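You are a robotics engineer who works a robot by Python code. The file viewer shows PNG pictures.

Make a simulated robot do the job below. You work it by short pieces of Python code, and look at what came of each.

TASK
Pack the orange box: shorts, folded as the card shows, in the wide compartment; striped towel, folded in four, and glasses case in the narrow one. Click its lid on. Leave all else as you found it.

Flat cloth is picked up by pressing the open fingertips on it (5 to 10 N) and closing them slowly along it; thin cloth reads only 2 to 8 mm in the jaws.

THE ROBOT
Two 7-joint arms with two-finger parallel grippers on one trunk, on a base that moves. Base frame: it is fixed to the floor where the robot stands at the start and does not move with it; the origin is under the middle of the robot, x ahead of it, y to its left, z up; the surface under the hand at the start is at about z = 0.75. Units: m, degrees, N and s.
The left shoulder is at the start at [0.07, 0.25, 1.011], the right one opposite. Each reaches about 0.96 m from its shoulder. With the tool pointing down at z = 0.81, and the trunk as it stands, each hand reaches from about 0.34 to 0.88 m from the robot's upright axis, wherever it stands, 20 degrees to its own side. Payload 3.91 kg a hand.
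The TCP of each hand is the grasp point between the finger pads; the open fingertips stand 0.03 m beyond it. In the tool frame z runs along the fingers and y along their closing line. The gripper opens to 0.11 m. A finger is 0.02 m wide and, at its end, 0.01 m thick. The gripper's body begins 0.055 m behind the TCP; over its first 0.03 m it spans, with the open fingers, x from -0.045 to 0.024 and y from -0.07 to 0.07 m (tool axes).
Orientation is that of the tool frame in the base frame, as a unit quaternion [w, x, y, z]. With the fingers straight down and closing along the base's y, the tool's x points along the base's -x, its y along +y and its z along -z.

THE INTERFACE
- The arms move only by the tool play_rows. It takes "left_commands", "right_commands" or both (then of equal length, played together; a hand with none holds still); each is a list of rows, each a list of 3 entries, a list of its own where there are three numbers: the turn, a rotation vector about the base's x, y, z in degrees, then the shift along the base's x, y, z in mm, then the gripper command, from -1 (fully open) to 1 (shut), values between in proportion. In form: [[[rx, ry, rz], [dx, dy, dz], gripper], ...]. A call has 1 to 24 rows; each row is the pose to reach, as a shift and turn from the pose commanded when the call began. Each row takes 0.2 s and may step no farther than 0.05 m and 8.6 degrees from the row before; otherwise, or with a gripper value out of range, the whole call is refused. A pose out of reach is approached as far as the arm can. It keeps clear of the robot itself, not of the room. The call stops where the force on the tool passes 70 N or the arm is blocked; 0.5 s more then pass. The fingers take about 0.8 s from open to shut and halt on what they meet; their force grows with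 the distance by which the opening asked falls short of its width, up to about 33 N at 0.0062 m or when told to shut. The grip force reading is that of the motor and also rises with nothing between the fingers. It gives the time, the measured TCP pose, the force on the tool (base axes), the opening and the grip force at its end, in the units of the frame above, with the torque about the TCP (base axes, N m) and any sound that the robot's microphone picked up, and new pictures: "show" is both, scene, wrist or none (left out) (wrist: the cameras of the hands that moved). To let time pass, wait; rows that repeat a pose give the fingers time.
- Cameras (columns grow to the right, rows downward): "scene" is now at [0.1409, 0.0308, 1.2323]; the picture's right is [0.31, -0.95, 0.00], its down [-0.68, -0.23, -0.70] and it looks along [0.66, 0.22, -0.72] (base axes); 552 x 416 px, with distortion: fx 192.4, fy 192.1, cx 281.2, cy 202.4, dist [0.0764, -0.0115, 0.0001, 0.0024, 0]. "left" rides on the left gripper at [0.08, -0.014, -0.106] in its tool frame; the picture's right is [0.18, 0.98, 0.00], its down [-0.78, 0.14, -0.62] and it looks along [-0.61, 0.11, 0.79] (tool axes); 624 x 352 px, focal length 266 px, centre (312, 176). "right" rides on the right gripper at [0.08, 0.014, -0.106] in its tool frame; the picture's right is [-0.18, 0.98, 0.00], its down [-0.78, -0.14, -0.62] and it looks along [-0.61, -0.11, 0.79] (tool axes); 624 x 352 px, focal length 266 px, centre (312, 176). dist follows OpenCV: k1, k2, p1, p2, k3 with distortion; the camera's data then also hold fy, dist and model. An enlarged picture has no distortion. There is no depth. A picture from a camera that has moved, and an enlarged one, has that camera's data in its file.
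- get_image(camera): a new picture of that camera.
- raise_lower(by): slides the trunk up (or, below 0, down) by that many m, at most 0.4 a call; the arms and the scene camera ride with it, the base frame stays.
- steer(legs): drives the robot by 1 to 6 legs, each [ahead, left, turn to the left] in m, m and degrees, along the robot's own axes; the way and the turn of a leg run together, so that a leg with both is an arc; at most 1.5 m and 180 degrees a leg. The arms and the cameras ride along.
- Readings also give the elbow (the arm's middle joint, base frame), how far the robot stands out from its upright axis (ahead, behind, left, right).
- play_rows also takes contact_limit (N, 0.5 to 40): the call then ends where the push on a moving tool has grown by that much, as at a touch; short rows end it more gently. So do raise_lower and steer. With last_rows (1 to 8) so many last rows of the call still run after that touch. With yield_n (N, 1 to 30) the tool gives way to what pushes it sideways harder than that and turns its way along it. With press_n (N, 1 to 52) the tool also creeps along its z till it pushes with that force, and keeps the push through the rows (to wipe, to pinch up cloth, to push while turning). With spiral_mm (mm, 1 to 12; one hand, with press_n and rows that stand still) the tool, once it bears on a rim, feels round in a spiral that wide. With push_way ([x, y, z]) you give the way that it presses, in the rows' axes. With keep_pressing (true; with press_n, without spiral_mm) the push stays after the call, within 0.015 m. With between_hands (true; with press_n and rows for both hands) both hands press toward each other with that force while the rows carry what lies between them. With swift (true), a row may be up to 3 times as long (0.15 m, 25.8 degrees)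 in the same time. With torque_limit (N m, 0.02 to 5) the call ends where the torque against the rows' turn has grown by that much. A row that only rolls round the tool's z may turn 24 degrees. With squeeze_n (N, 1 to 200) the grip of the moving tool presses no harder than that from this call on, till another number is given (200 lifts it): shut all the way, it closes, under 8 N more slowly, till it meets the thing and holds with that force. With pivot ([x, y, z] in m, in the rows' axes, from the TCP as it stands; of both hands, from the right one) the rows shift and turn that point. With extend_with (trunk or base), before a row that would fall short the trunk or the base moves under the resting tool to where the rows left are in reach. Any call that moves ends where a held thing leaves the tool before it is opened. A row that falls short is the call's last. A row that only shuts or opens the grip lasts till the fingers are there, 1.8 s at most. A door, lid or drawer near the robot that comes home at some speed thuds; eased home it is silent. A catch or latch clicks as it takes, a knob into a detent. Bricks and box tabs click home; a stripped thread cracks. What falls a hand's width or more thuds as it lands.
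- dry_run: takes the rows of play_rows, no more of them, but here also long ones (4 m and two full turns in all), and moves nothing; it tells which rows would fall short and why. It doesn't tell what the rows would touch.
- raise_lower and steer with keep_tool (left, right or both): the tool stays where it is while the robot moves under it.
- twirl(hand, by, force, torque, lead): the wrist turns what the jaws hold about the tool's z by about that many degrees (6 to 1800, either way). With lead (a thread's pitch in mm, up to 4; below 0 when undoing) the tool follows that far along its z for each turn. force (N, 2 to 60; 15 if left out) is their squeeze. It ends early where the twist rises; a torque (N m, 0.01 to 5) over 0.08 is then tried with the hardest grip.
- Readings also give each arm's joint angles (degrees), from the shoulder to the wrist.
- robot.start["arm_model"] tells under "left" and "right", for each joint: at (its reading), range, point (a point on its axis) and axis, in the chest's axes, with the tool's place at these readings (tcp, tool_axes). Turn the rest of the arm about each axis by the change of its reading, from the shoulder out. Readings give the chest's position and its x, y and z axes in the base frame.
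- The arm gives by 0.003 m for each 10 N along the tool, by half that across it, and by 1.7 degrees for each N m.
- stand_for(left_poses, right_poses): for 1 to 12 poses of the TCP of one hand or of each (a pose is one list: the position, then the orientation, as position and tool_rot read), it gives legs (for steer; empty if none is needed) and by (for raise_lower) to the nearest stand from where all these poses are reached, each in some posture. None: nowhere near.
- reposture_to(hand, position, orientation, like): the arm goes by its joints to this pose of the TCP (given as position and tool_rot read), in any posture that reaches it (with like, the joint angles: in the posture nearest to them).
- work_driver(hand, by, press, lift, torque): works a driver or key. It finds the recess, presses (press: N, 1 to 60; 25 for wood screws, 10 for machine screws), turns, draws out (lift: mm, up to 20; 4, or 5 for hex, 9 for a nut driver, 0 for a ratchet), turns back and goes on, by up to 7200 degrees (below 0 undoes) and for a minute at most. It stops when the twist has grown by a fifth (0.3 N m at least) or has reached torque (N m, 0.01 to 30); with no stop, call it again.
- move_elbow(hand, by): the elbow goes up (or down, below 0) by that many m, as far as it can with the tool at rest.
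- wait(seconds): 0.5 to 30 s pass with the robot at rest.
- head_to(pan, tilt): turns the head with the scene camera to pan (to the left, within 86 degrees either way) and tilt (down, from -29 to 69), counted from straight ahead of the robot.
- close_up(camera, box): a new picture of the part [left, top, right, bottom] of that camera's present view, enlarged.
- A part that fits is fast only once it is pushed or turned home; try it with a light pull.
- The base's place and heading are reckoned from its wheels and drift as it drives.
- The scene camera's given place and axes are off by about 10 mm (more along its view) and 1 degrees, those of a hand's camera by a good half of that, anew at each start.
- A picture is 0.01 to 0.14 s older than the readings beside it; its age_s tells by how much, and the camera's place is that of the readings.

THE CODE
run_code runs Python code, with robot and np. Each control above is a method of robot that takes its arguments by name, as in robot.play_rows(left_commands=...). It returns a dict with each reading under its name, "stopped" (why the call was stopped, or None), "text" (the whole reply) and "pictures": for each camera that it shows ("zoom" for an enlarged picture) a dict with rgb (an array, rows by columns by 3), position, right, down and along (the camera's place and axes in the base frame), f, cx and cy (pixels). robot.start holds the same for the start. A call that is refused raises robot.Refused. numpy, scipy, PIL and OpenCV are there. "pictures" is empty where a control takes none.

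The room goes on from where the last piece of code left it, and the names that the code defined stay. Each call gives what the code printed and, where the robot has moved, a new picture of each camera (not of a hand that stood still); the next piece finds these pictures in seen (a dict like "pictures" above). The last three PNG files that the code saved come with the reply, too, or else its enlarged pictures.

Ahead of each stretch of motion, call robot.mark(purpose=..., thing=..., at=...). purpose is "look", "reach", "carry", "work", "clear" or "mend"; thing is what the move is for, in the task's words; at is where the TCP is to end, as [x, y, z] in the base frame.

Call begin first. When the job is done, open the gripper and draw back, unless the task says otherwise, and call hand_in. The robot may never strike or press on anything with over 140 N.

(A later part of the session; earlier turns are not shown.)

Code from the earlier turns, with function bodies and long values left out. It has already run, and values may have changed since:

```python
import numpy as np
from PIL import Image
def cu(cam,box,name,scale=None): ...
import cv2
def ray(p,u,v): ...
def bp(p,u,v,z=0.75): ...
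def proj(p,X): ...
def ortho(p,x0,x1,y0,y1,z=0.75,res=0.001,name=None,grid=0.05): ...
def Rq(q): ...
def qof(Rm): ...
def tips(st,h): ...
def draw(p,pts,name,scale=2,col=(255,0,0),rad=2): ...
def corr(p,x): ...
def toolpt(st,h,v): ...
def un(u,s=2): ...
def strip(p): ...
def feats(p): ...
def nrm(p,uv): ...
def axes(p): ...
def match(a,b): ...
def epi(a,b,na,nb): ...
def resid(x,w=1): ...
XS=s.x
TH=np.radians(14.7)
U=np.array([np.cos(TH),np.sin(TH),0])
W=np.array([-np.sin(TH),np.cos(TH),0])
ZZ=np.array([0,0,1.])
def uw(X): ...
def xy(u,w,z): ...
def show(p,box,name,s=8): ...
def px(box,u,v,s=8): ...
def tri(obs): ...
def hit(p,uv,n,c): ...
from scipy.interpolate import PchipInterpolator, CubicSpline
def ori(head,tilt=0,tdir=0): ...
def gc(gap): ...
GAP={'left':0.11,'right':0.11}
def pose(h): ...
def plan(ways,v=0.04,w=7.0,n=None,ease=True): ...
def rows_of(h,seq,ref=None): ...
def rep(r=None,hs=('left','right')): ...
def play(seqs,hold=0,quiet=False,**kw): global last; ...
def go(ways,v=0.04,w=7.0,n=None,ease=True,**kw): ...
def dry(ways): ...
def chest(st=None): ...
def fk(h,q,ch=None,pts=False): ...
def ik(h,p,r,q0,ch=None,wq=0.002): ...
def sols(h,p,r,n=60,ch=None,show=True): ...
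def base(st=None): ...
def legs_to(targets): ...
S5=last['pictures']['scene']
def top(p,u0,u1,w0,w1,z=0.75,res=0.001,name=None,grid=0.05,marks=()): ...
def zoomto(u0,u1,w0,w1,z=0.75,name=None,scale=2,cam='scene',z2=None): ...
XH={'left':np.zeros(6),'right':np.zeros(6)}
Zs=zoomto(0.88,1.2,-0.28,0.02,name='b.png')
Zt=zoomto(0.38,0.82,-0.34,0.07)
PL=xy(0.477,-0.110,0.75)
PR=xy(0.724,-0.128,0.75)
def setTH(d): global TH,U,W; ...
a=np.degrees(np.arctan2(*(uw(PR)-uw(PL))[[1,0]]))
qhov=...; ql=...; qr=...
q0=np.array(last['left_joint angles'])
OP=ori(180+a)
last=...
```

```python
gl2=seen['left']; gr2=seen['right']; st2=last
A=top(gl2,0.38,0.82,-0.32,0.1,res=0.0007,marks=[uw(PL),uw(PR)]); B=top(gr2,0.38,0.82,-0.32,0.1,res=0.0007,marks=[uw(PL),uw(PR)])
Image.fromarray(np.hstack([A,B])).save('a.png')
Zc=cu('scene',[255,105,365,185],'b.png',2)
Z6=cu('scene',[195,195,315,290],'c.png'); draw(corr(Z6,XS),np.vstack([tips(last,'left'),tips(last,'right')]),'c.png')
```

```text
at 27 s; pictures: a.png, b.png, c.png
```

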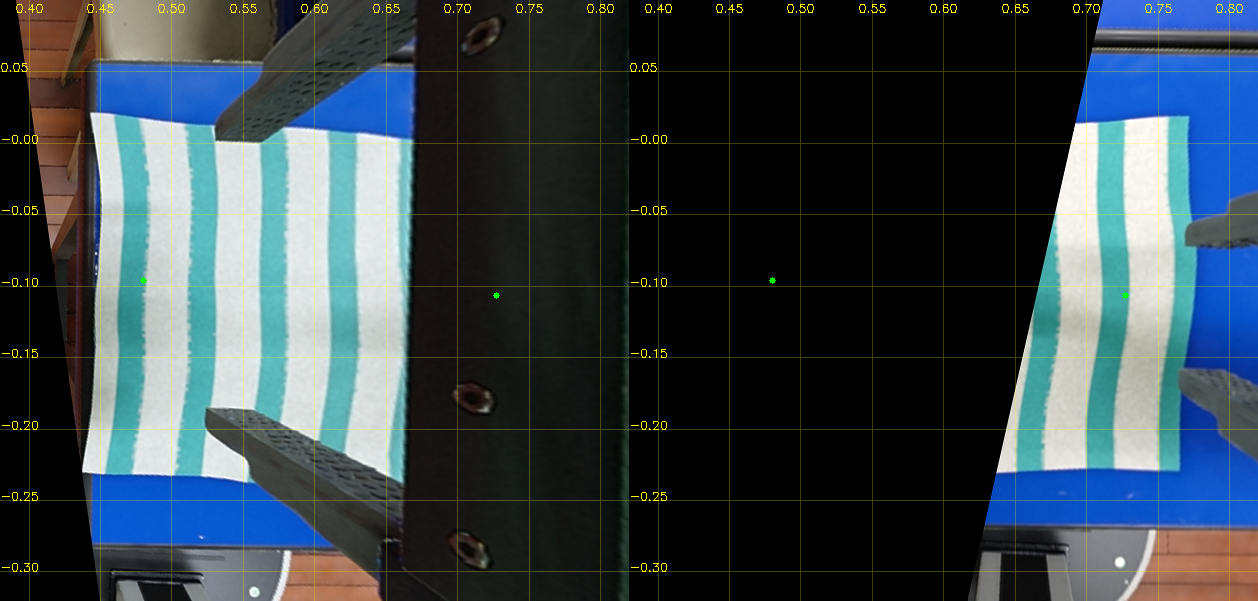

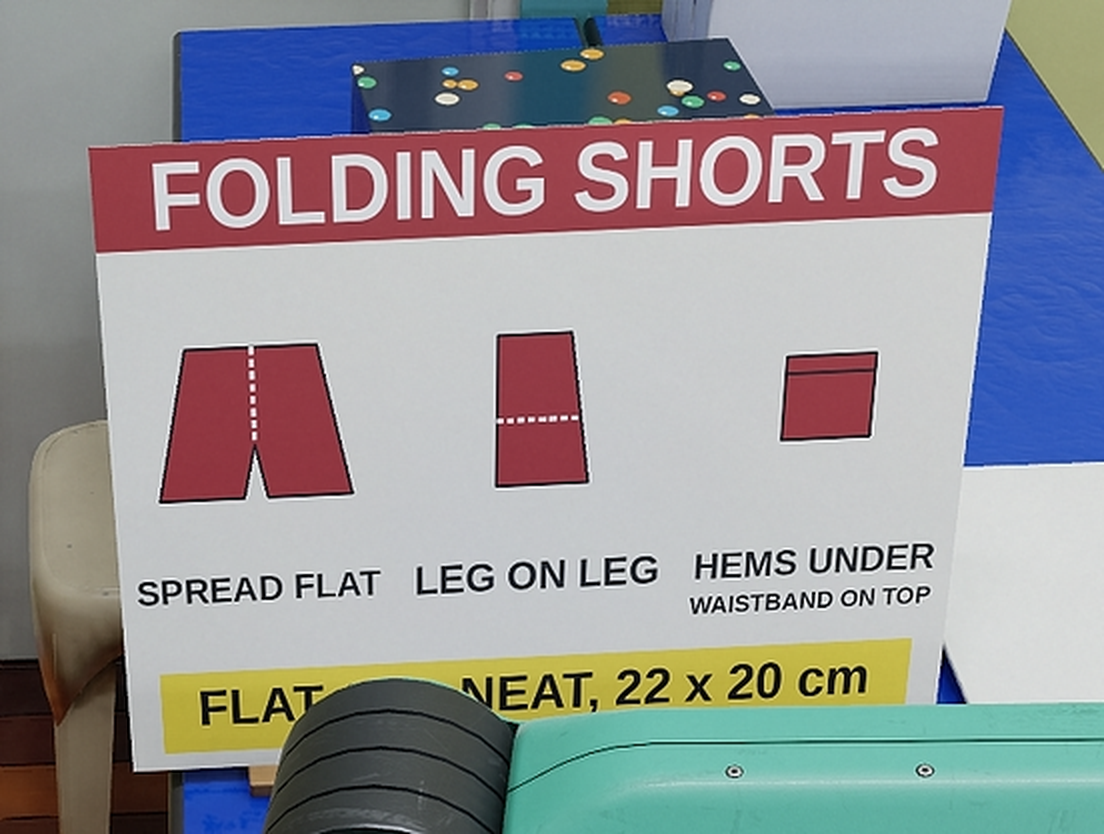

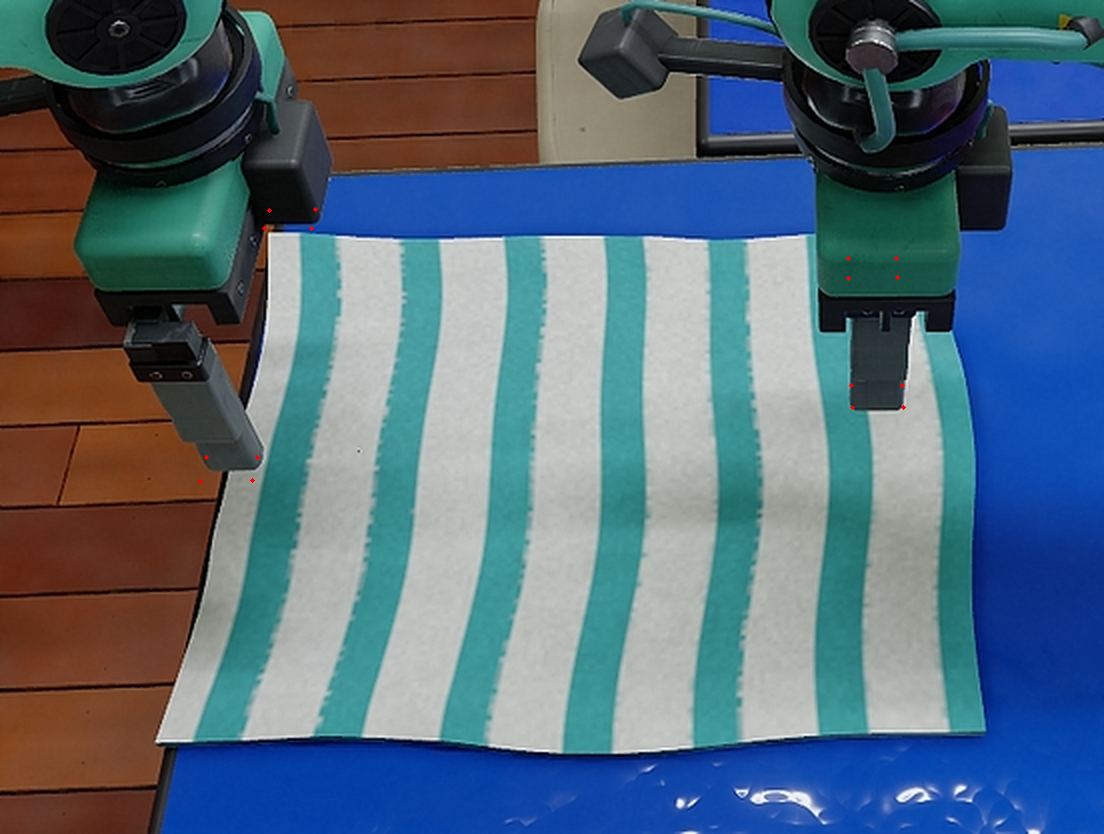

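```python
PL2=PL-0.005*W+0.001*U; PR2=PR.copy()
go({'left':[(PL2+[0,0,.043],OP,0.05)],'right':[(PR2+[0,0,.043],OP,0.05)]},v=0.03,hold=1)
def still(hs,gaps,**kw):
    global last
    a={h+'_commands':[[[0,0,0],[0,0,0],gc(g)] for g in (gaps[h] if isinstance(gaps,dict) else gaps)] for h in hs}
    last=robot.play_rows(**a,**kw)
    for h in hs: GAP[h]=(gaps[h] if isinstance(gaps,dict) else gaps)[-1]
    rep(hs=hs); return last
robot.mark(purpose='work',thing='striped towel',at=(PL2+[0,0,.03]).tolist())
still(('left','right'),[0.05]*7,press_n=7)
```

```text
t 28.2 stopped None base [0.7953, -0.4494, 100.5] chest z 1.2094
  left uwz [ 0.4809 -0.1015  0.7929] xhead 177.4 z [ 0.  0. -1.] F [ 0.2 -0.   0.1] gap 0.05 gf 0.0 q [72.0, 45.4, -101.9, 106.7, 69.4, -70.6, -24.0] elb [ 0.17 -0.25  1.12]
  right uwz [ 0.7275 -0.1069  0.7924] xhead 177.6 z [-0. -0. -1.] F [ 0.2  0.1 -0.2] gap 0.0511 gf 0.1 q [71.0, 22.0, -100.2, 97.0, -110.3, 75.5, -10.9] elb [ 1.07 -0.21  1.08]
  > left joints allow a turn about the tool's z of: [150.0, -200.0]
  > right joints allow a turn about the tool's z of: [220.0, -160.0]
t 30.0 stopped None base [0.7953, -0.4494, 100.5] chest z 1.2096
  left uwz [ 0.4809 -0.101   0.7829] xhead 177.4 z [ 0.  0. -1.] F [ 0.9 -0.7  7.5] gap 0.05 gf 0.1 q [71.0, 45.0, -102.0, 105.5, 68.8, -69.6, -24.4] elb [ 0.17 -0.25  1.11]
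  right uwz [ 0.7275 -0.1066  0.7837] xhead 177.6 z [-0.  0. -1.] F [-0.4  0.2  6.8] gap 0.0485 gf 1.5 q [70.2, 21.7, -100.4, 95.9, -110.9, 74.8, -11.3] elb [ 1.07 -0.21  1.08]
  > left joints allow a turn about the tool's z of: [150.0, -240.0]
  > right joints allow a turn about the tool's z of: [220.0, -160.0]
at 30 s; pictures: scene, right, left
```

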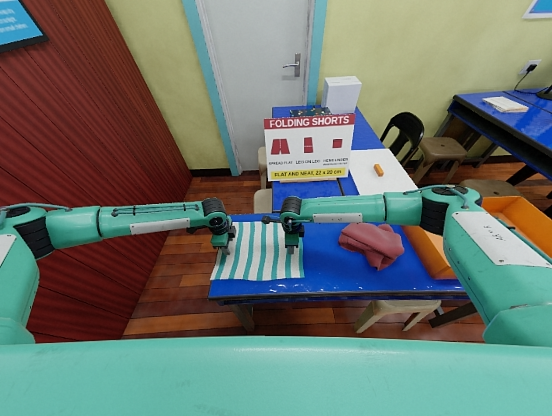

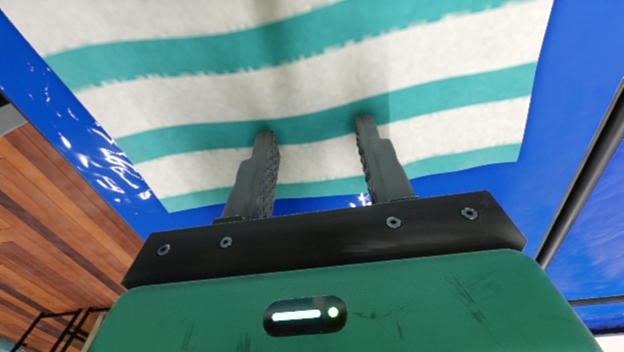

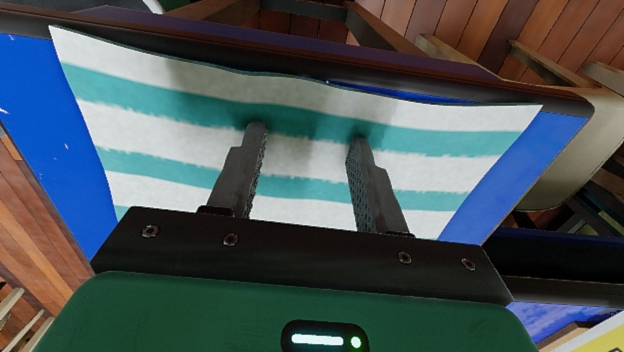

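```python
gl3=seen['left']; gr3=seen['right']; st3=last
A=top(gl3,0.40,0.62,-0.27,0.07,z=0.753,res=0.0005); B=top(gr3,0.62,0.84,-0.27,0.07,z=0.753,res=0.0005)
Image.fromarray(np.hstack([A,B])).save('a.png')
still(('left','right'),list(np.linspace(0.045,0,10))+[0,0],press_n=7)
cu('scene',[195,195,315,290],'b.png',2)
```

```text
t 43.8 stopped None base [0.7953, -0.4494, 100.5] chest z 1.2095
  left uwz [ 0.4809 -0.1001  0.783 ] xhead 177.4 z [ 0.    0.01 -1.  ] F [0.3 1.  6.5] gap 0.0085 gf 28.0 q [70.8, 45.1, -101.8, 105.6, 68.4, -69.6, -24.2] elb [ 0.17 -0.25  1.11]
  right uwz [ 0.7273 -0.1063  0.784 ] xhead 177.7 z [-0.  0. -1.] F [-0.8 -0.3  7.2] gap 0.0063 gf 10.9 q [70.2, 21.7, -100.4, 96.0, -111.0, 74.7, -11.3] elb [ 1.07 -0.21  1.08]
  > left joints allow a turn about the tool's z of: [150.0, -240.0]
  > right joints allow a turn about the tool's z of: [220.0, -160.0]
at 44 s; pictures: scene, right, left, a.png, b.png
```

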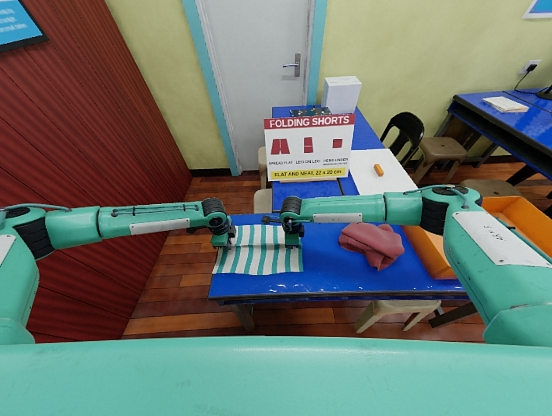

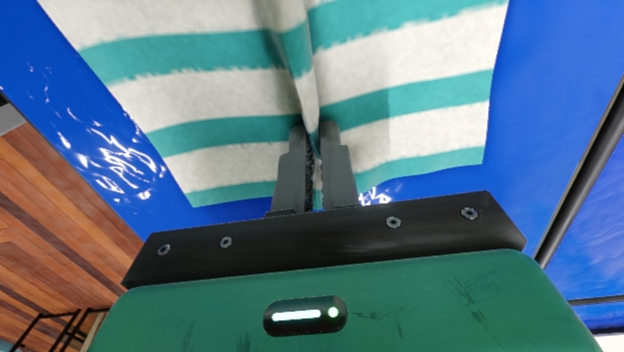

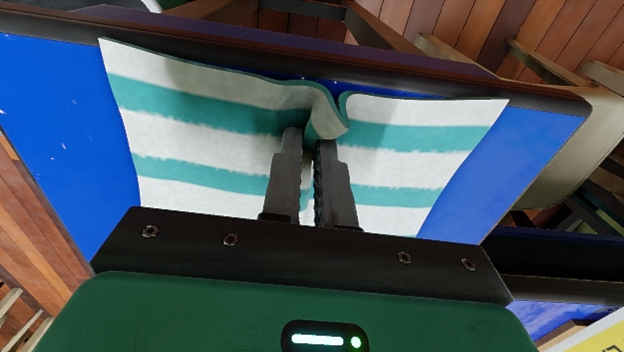

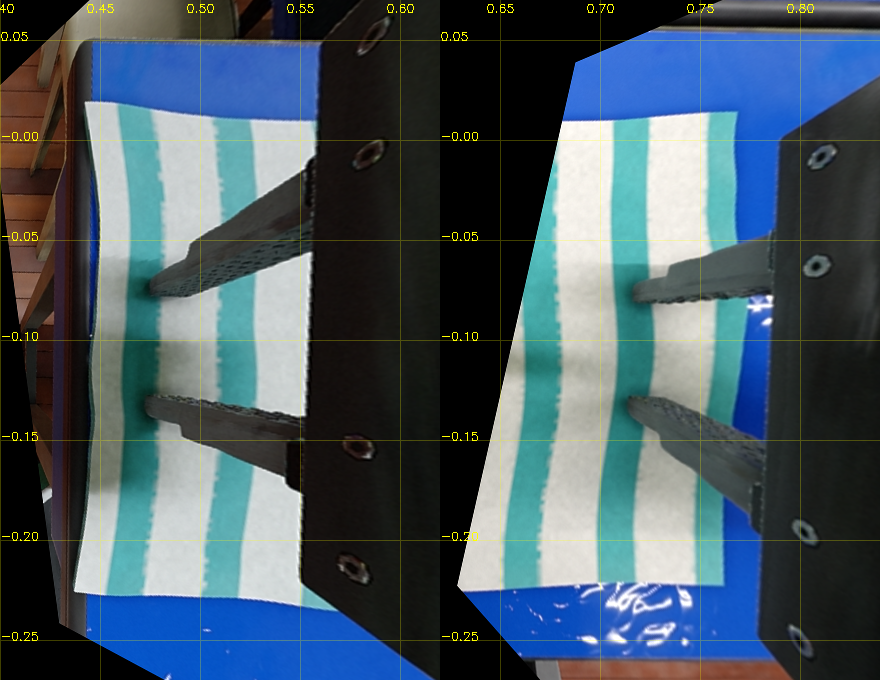

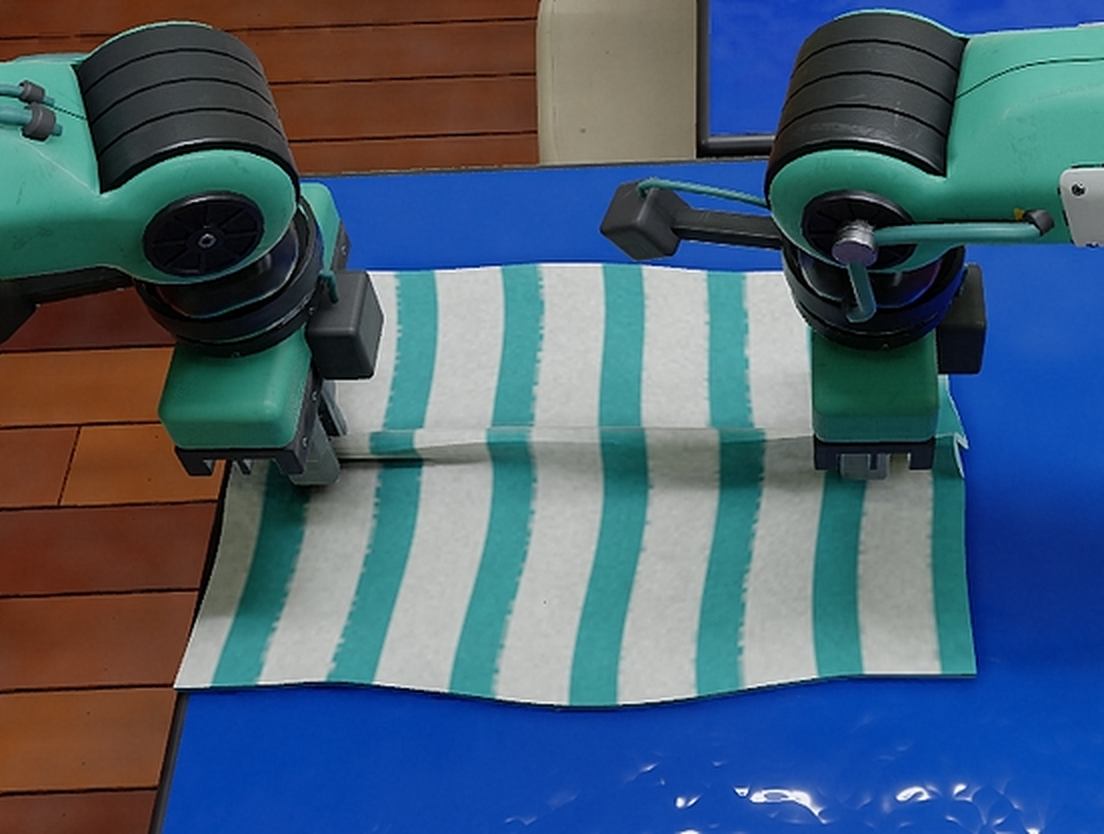

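```python
robot.mark(purpose='work',thing='striped towel',at=(PL2+[0,0,.17]).tolist())
go({'left':[(PL2+[0,0,.17]-0.001*U,OP,0)],'right':[(PR2+[0,0,.17]+0.001*U,OP,0)]},v=0.018)
cu('scene',[195,185,315,280],'b.png',2)
```

```text
t 46.3 stopped None base [0.7953, -0.4494, 100.5] chest z 1.2089
  left uwz [ 0.4805 -0.1015  0.9165] xhead 177.4 z [-0. -0. -1.] F [ 1.8 -0.1 -0.2] gap 0.0081 gf 25.3 q [81.8, 49.1, -95.8, 114.7, 79.9, -81.7, -23.5] elb [ 0.15 -0.25  1.17]
  right uwz [ 0.728  -0.1072  0.9168] xhead 177.2 z [ 0.01 -0.   -1.  ] F [-1.6 -0.2 -0.1] gap 0.0044 gf 33.1 q [80.1, 24.2, -93.4, 105.0, -100.9, 85.4, -8.2] elb [ 1.09 -0.2   1.14]
  > left joints allow a turn about the tool's z of: [150.0, -200.0]
  > right joints allow a turn about the tool's z of: [190.0, -160.0]
at 47 s; pictures: scene, right, left, b.png
```

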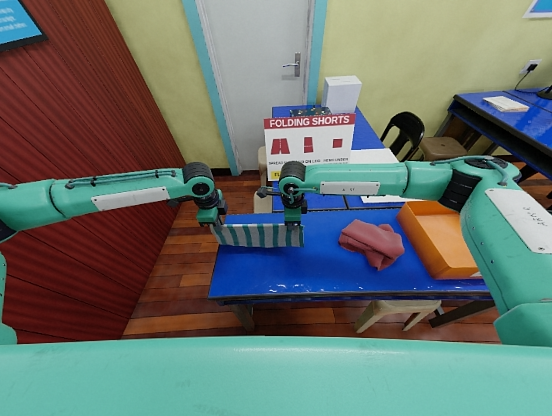

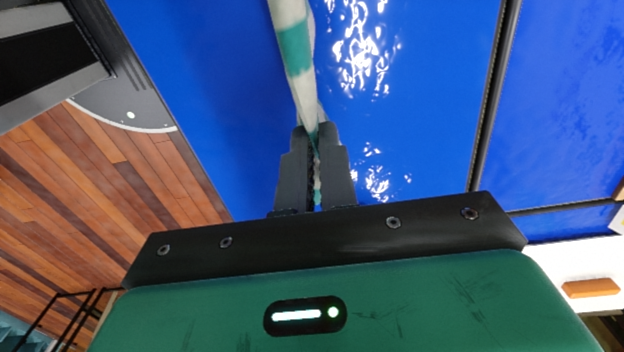

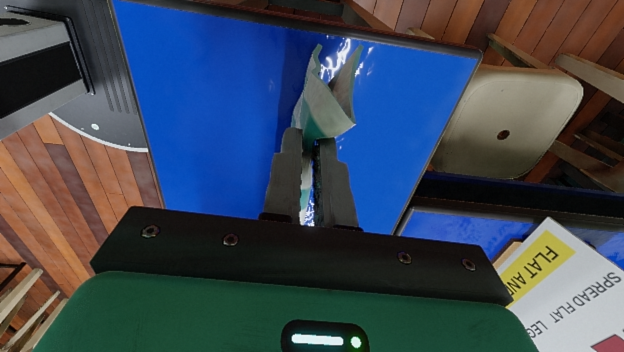

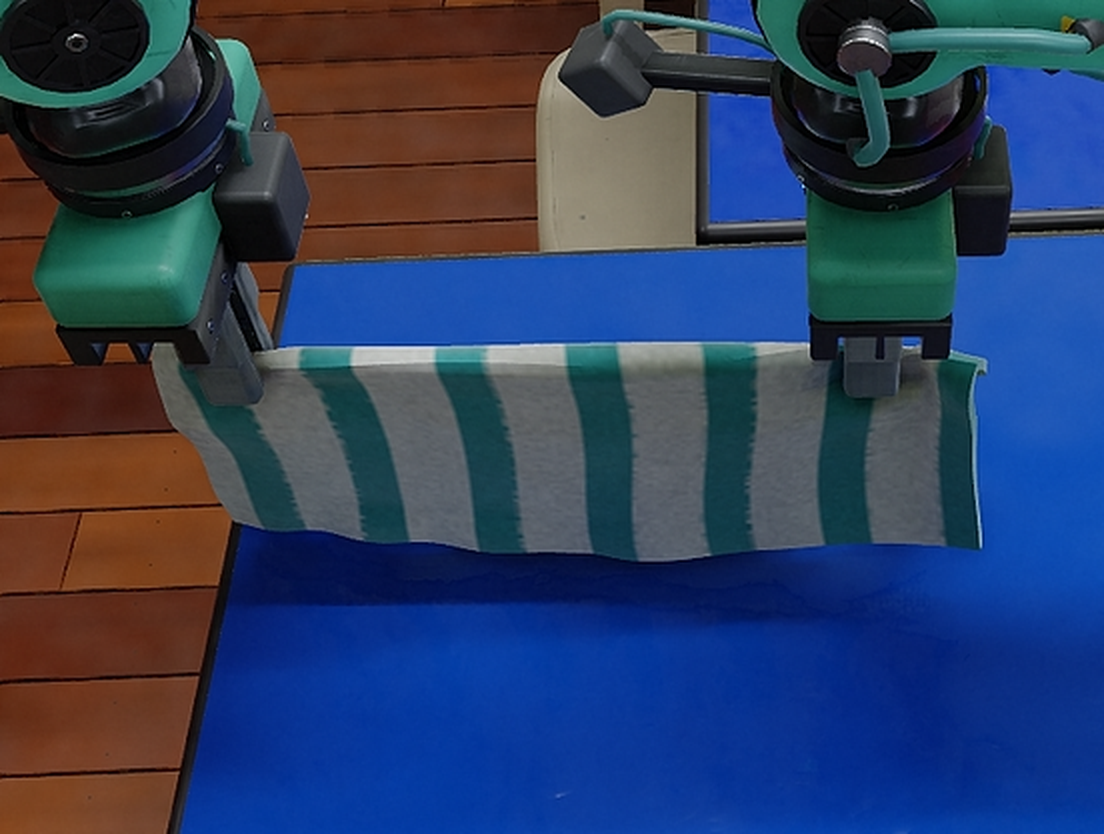

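```python
def smooth(N):
    k=np.ones(N); k[0]=.5; k[-1]=.35; k[-2]=.75
    return np.cumsum(k)/k.sum()
def pairpose(cu_,cw_,zt,phi,sep,tilt=0,tdir=180,hl=180,hr=180):
    """tips of both hands about a centre; phi: heading of the left->right line"""
    d=np.cos(np.radians(phi))*U+np.sin(np.radians(phi))*W; c=xy(cu_,cw_,zt); out={}
    for h,s,hd in (('left',-1,hl),('right',1,hr)):
        o=ori(hd+phi,tilt,tdir); out[h]=(c+s*sep/2*d-o.apply([0,0,0.03]),o)
    return out
def pairseq(keys,N,gap=0,ts=None,**kw):
    keys=np.array(keys,float); ts=np.linspace(0,1,len(keys)) if ts is None else np.array(ts,float)/ts[-1]
    K=PchipInterpolator(ts,keys)(np.minimum(smooth(N),1)); seq={'left':[],'right':[]}
    for k in K:
        pp=pairpose(*k,**kw)
        for h in seq: seq[h].append((pp[h][0],pp[h][1],gap))
    return seq
def dryseq(seq):
    r=robot.dry_run(**{h+'_commands':rows_of(h,s) for h,s in seq.items()}); print(r['text'])
pl=uw(pose('left')[0]); pr=uw(pose('right')[0]); c=(pl+pr)/2; sep=np.linalg.norm((pr-pl)[:2]); phi=np.degrees(np.arctan2(*(pr-pl)[[1,0]])); print(c,sep,phi)
s1=pairseq([(c[0],c[1],c[2]-.03,phi,sep,0),(0.452,-0.107,0.872,-90,sep,0)],15)
s2=pairseq([(0.452,-0.107,0.872,-90,sep,0),(0.485,-0.107,0.843,-90,sep,8),(0.535,-0.107,0.797,-90,sep,25),(0.58,-0.107,0.768,-90,sep,40)],9)
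dryseq({h:s1[h]+s2[h] for h in s1})
```

```text
[ 0.6043 -0.1044  0.9166] 0.24762120264630014 -1.3270387739530616
every row is in reach
at 50 s; pictures: scene
```

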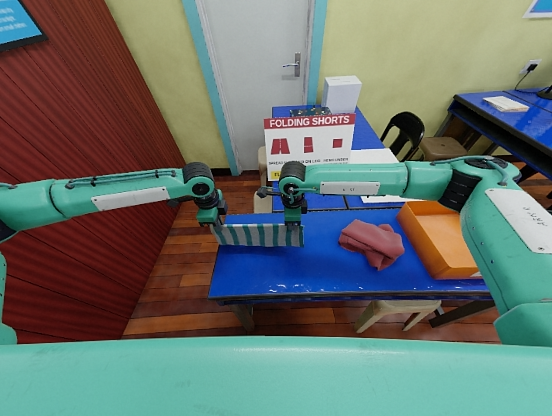

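```python
robot.mark(purpose='work',thing='striped towel',at=s2['right'][-1][0].tolist())
play(s1)
cu('scene',[165,165,315,300],'b.png',2)
```

```text
t 53.0 stopped None base [0.7953, -0.4494, 100.5] chest z 1.2081
  left uwz [0.4508 0.0164 0.9012] xhead 90.2 z [ 0.   -0.01 -1.  ] F [ 0.1 -3.8 -0.1] gap 0.0044 gf 33.0 q [83.5, 43.0, -97.4, 91.6, 85.0, -78.5, -128.0] elb [ 0.18 -0.23  1.17]
  right uwz [ 0.4523 -0.2292  0.9024] xhead 90.2 z [ 0.  0. -1.] F [ 0.1  4.  -0.1] gap 0.0044 gf 33.4 q [70.0, -14.2, -90.3, 87.4, -109.8, 93.7, 98.4] elb [ 0.82 -0.2   1.08]
  > left joints allow a turn about the tool's z of: [40.0, -300.0]
  > right joints allow a turn about the tool's z of: [80.0, -270.0]
at 54 s; pictures: scene, right, left, b.png
```

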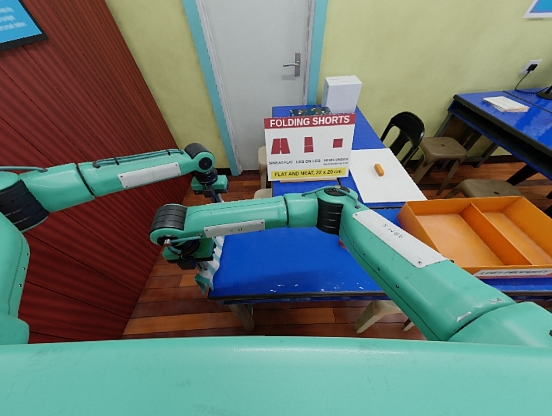

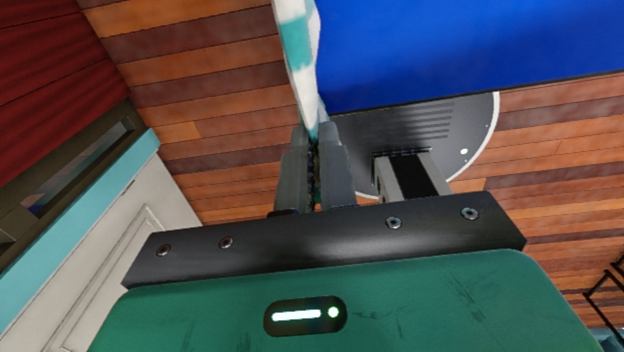

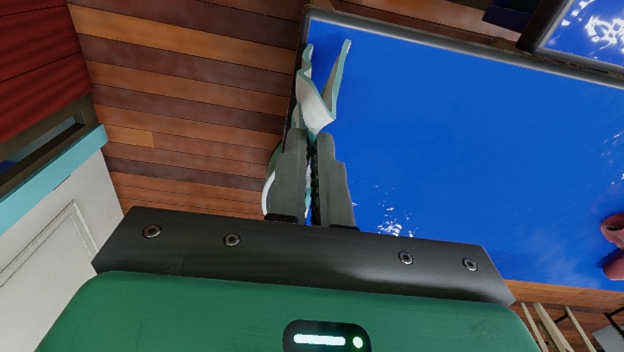

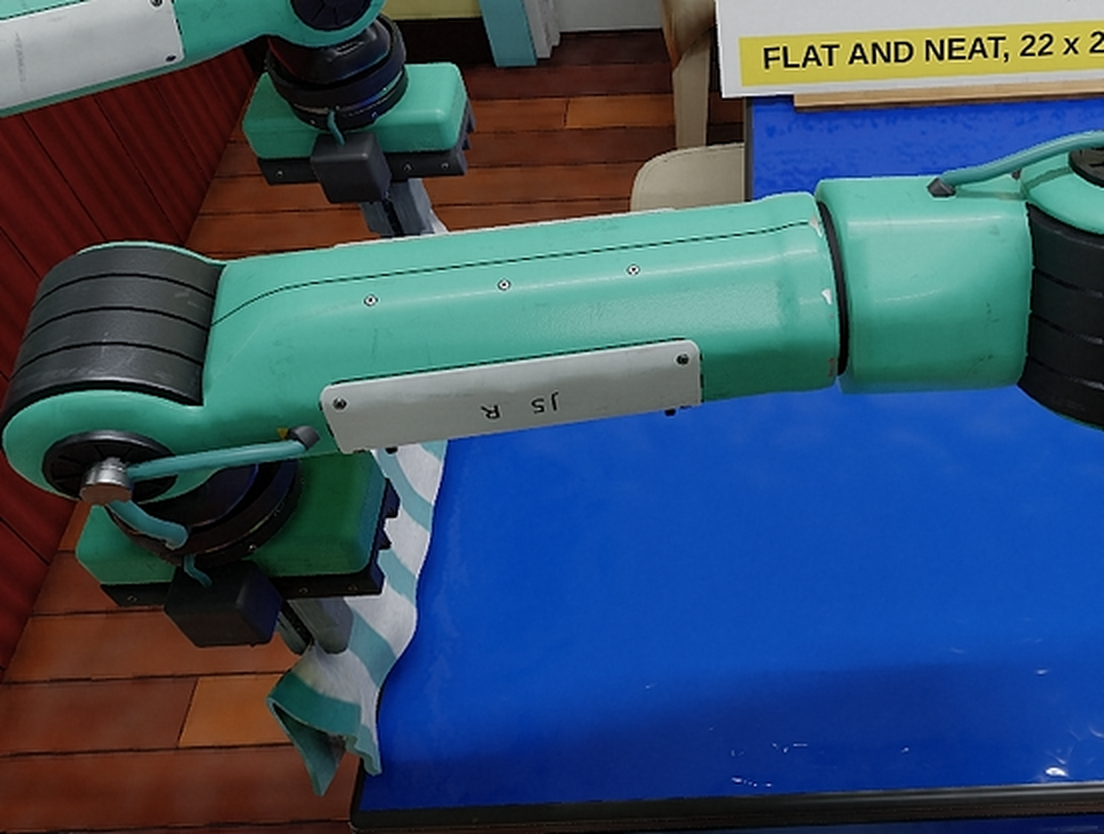

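```python
cu('scene',[395,185,552,290],'c.png',2)
sp=sep-0.004
s2=pairseq([(0.452,-0.107,0.872,-90,sep-.002,0),(0.474,-0.107,0.849,-90,sp,3),(0.503,-0.107,0.829,-90,sp,12),(0.543,-0.107,0.793,-90,sp,27),(0.578,-0.107,0.768,-90,sp,40)],14,ts=[0,1,2,3.4,4.6])
play(s2)
cu('scene',[195,165,335,300],'b.png',2)
```

```text
t 56.9 stopped None base [0.7953, -0.4494, 100.5] chest z 1.2089
  left uwz [0.5983 0.0156 0.7921] xhead 89.8 z [-0.64  0.01 -0.77] F [ 1.3 -2.7 -0.6] gap 0.0044 gf 33.0 q [76.8, 3.8, -113.1, 62.3, 71.9, -99.0, -113.4] elb [ 0.43 -0.15  1.11]
  right uwz [ 0.5981 -0.2299  0.7912] xhead 89.7 z [-0.64  0.   -0.77] F [0.1 1.7 0. ] gap 0.0044 gf 32.9 q [49.8, 24.7, -90.1, 110.7, -125.8, 47.8, 83.1] elb [ 1.08 -0.28  0.97]
  > left joints allow a turn about the tool's z of: [60.0, -290.0]
  > right joints allow a turn about the tool's z of: [140.0, -330.0]
at 57 s; pictures: scene, right, left, c.png, b.png
```

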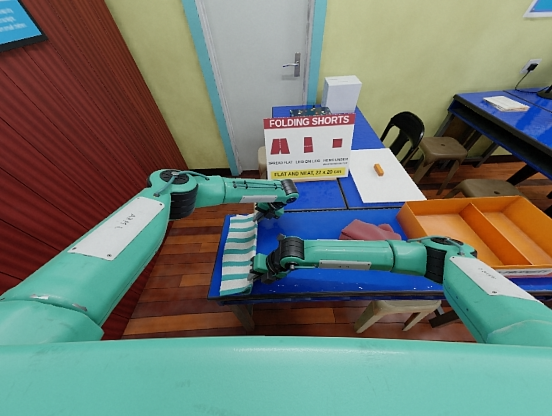

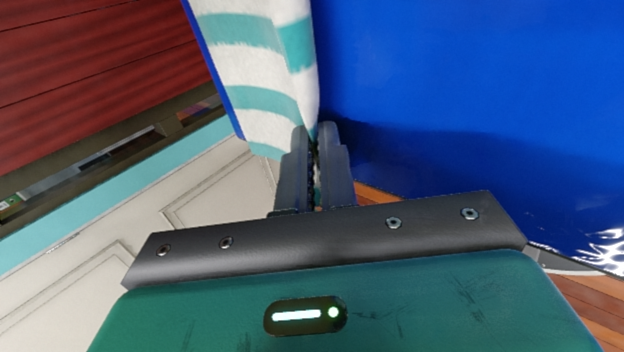

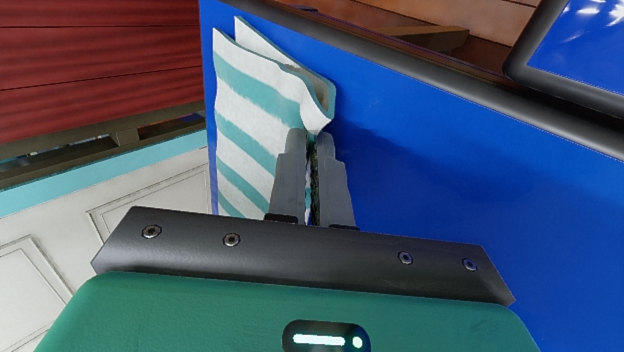

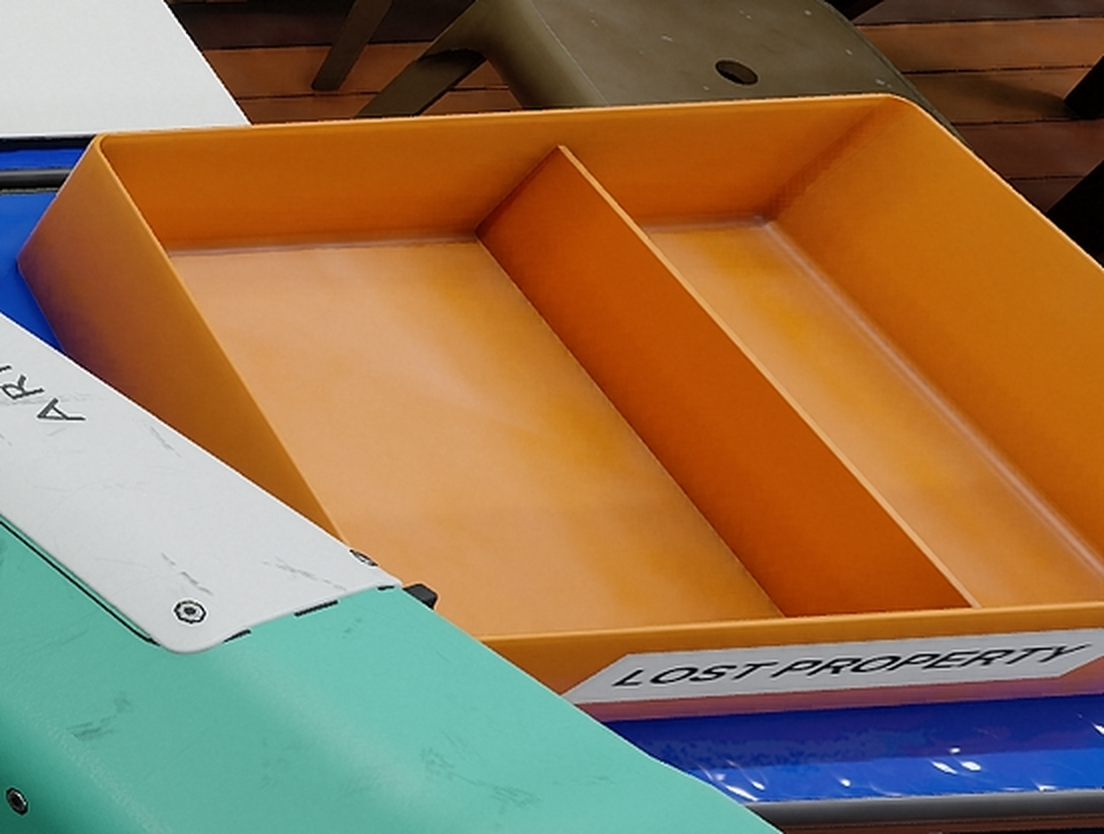

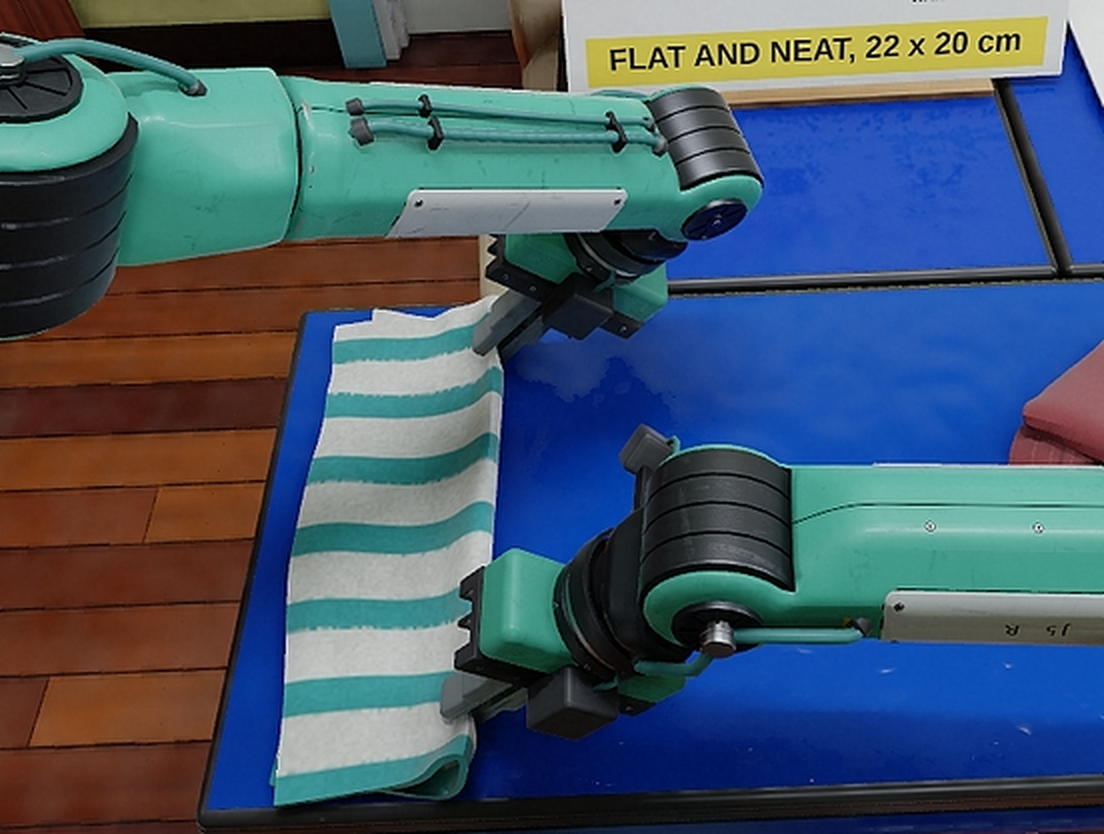

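```python
c5=corr(S5,XS)
print('stool feet',uw(bp(c5,*un((715,665)),0)),uw(bp(c5,*un((810,660)),0)),'table leg',uw(bp(c5,*un((865,652)),0)),uw(bp(c5,*un((500,662)),0)))
pl,ol=pose('left'); pr,orr=pose('right'); ax=ol.apply([0,0,-1])
robot.mark(purpose='clear',thing='striped towel',at=xy(0.72,-0.2,0.93).tolist())
sq=plan({'left':[(pl+ax*0.05,ol,0.03),(xy(0.66,0.0,0.93),ori(110,10,180),0.05)],'right':[(pr+ax*0.05,orr,0.03),(xy(0.76,-0.22,0.93),ori(110,10,180),0.05)]},v=0.025)
sq={'left':[(pl,ol,0.02)]+[(p,r,max(g,0.02)) for p,r,g in sq['left']],'right':[(pr,orr,0.02)]+[(p,r,max(g,0.02)) for p,r,g in sq['right']]}
play(sq)
Zt=zoomto(0.40,0.70,-0.32,0.1,name='b.png'); top(Zt,0.38,0.72,-0.32,0.1,z=0.755,res=0.0005,name='c.png')
```

```text
stool feet [ 1.1243 -0.277   0.    ] [ 1.4077 -0.2673  0.    ] table leg [ 1.5768 -0.248   0.    ] [ 0.4711 -0.2491  0.    ]
t 60.6 stopped None base [0.7953, -0.4494, 100.5] chest z 1.2091
  left uwz [ 0.6588 -0.0003  0.9301] xhead 109.5 z [-0.18  0.   -0.98] F [ 0.5 -0.1 -0.2] gap 0.0503 gf 0.0 q [84.4, 15.5, -95.4, 82.8, 81.6, -92.2, -89.6] elb [ 0.35 -0.15  1.17]
  right uwz [ 0.759  -0.2201  0.9291] xhead 110.1 z [-0.18 -0.01 -0.98] F [ 0.2  0.3 -0.1] gap 0.0503 gf 0.0 q [76.1, 37.0, -91.5, 128.1, -104.6, 78.5, 68.5] elb [ 1.16 -0.25  1.13]
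  > left joints allow a turn about the tool's z of: [80.0, -270.0]
  > right joints allow a turn about the tool's z of: [120.0, -240.0]
at 61 s; pictures: scene, right, left, b.png, c.png
```

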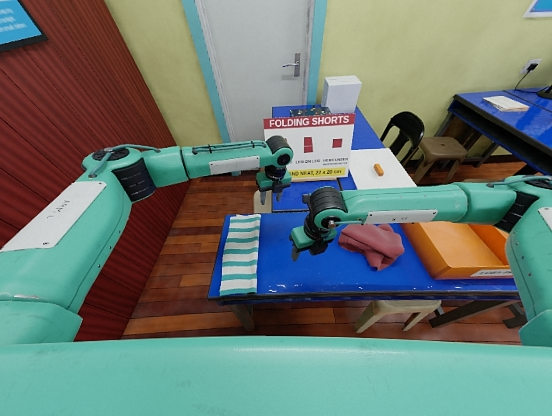

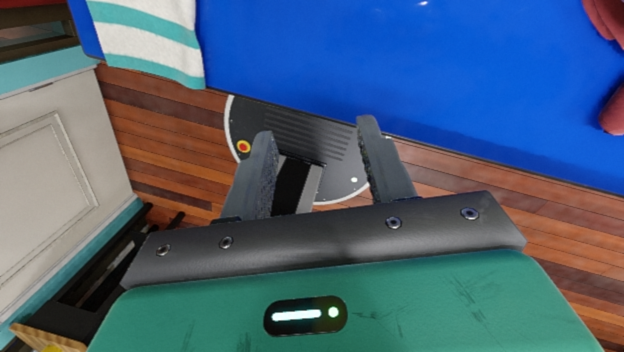

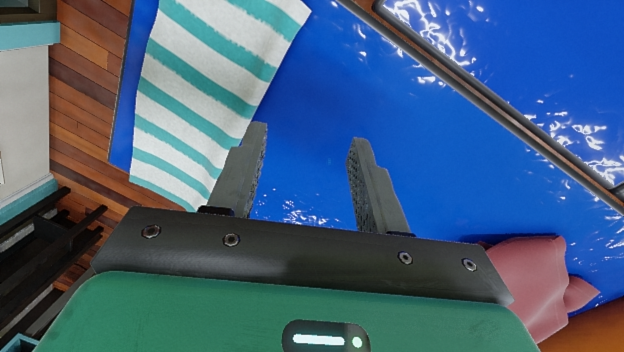

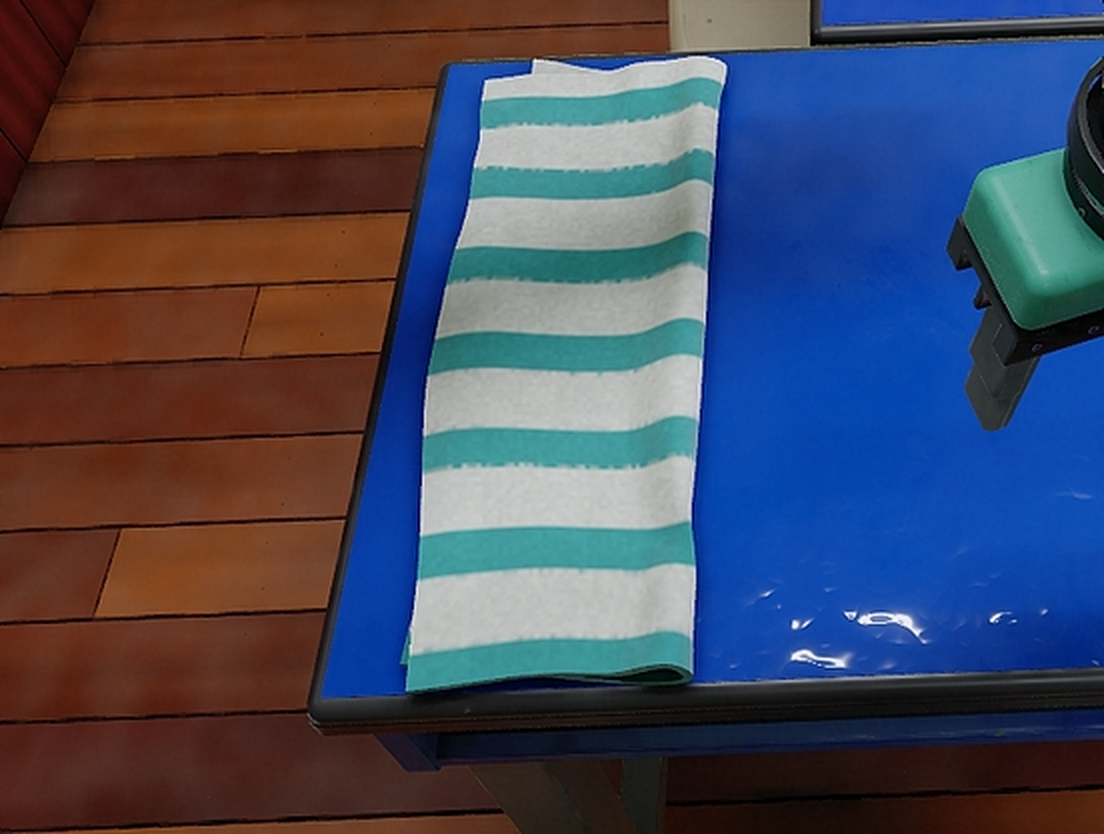

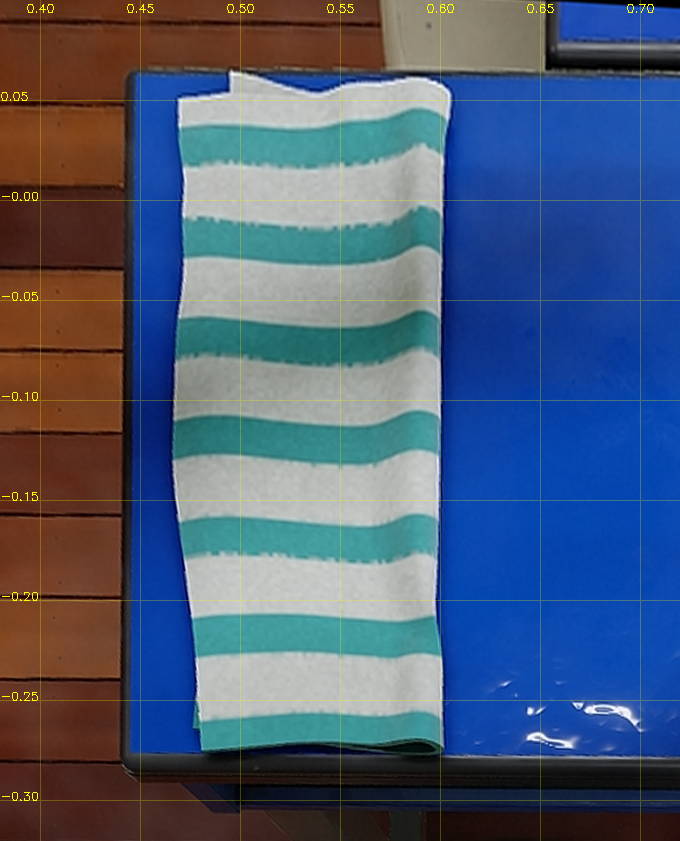

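```python
robot.mark(purpose='reach',thing='shorts',at=xy(0.99,-0.22,0.93).tolist())
last=robot.steer(legs=legs_to([(0.90,-0.625,90)])); rep(); print(base())
```

```text
t 62.7 stopped None base [1.0141, -0.4092, 103.2] chest z 1.2088
  left uwz [ 0.8579 -0.0093  0.9298] xhead 112.3 z [-0.18 -0.   -0.98] F [ 0.7  0.  -0.3] gap 0.0503 gf 0.0 q [84.4, 15.4, -95.4, 82.7, 81.6, -92.2, -89.6] elb [ 0.56 -0.17  1.17]
  right uwz [ 0.9675 -0.2239  0.9292] xhead 112.8 z [-0.18 -0.01 -0.98] F [0.3 0.  0.1] gap 0.0503 gf 0.1 q [76.1, 36.8, -91.6, 128.0, -104.5, 78.8, 68.7] elb [ 1.37 -0.23  1.13]
(np.float64(0.8960587112611975), np.float64(-0.6268350947202318), np.float64(90.2))
at 63 s; pictures: scene, right, left
```

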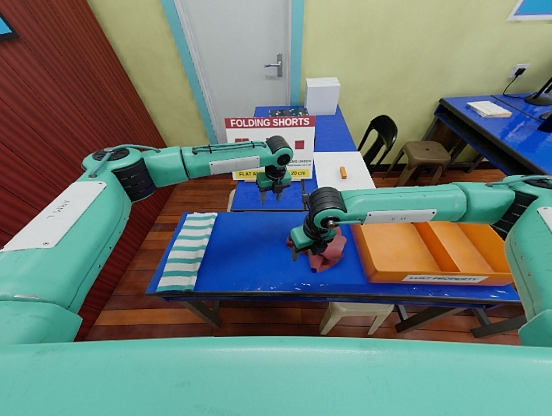

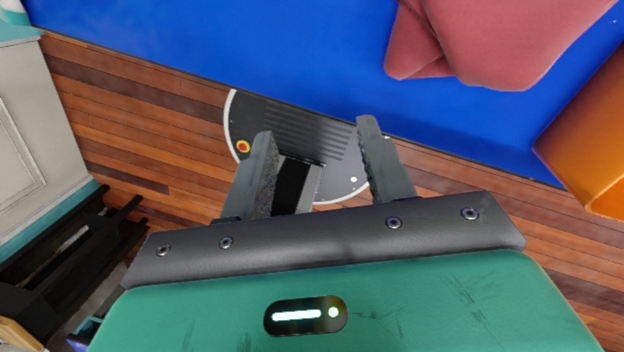

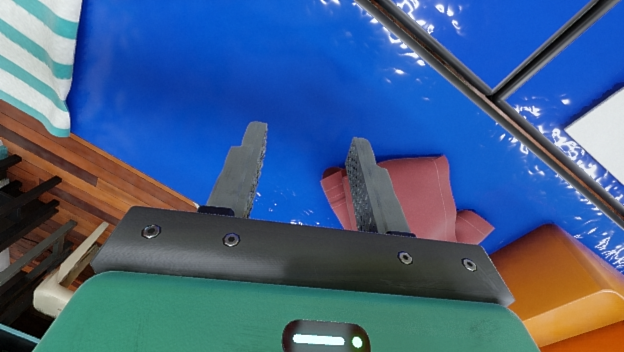

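```python
cu('left',[300,130,520,254],'a.png',1.8)
cu('right',[370,0,624,143],'b.png',1.8)
im=Image.fromarray(Zs['rgb']).crop((60,50,420,340)).resize((1440,1160),Image.LANCZOS)
from PIL import ImageEnhance
def enh(im,g=0.7):
    a=np.array(im).astype(float); 
    lab=cv2.cvtColor(np.array(im),cv2.COLOR_RGB2LAB); lab[...,0]=cv2.createCLAHE(3.0,(4,4)).apply(lab[...,0]); return Image.fromarray(cv2.cvtColor(lab,cv2.COLOR_LAB2RGB))
enh(im).save('c.png')
```

```text
at 63 s; pictures: a.png, b.png, c.png
```

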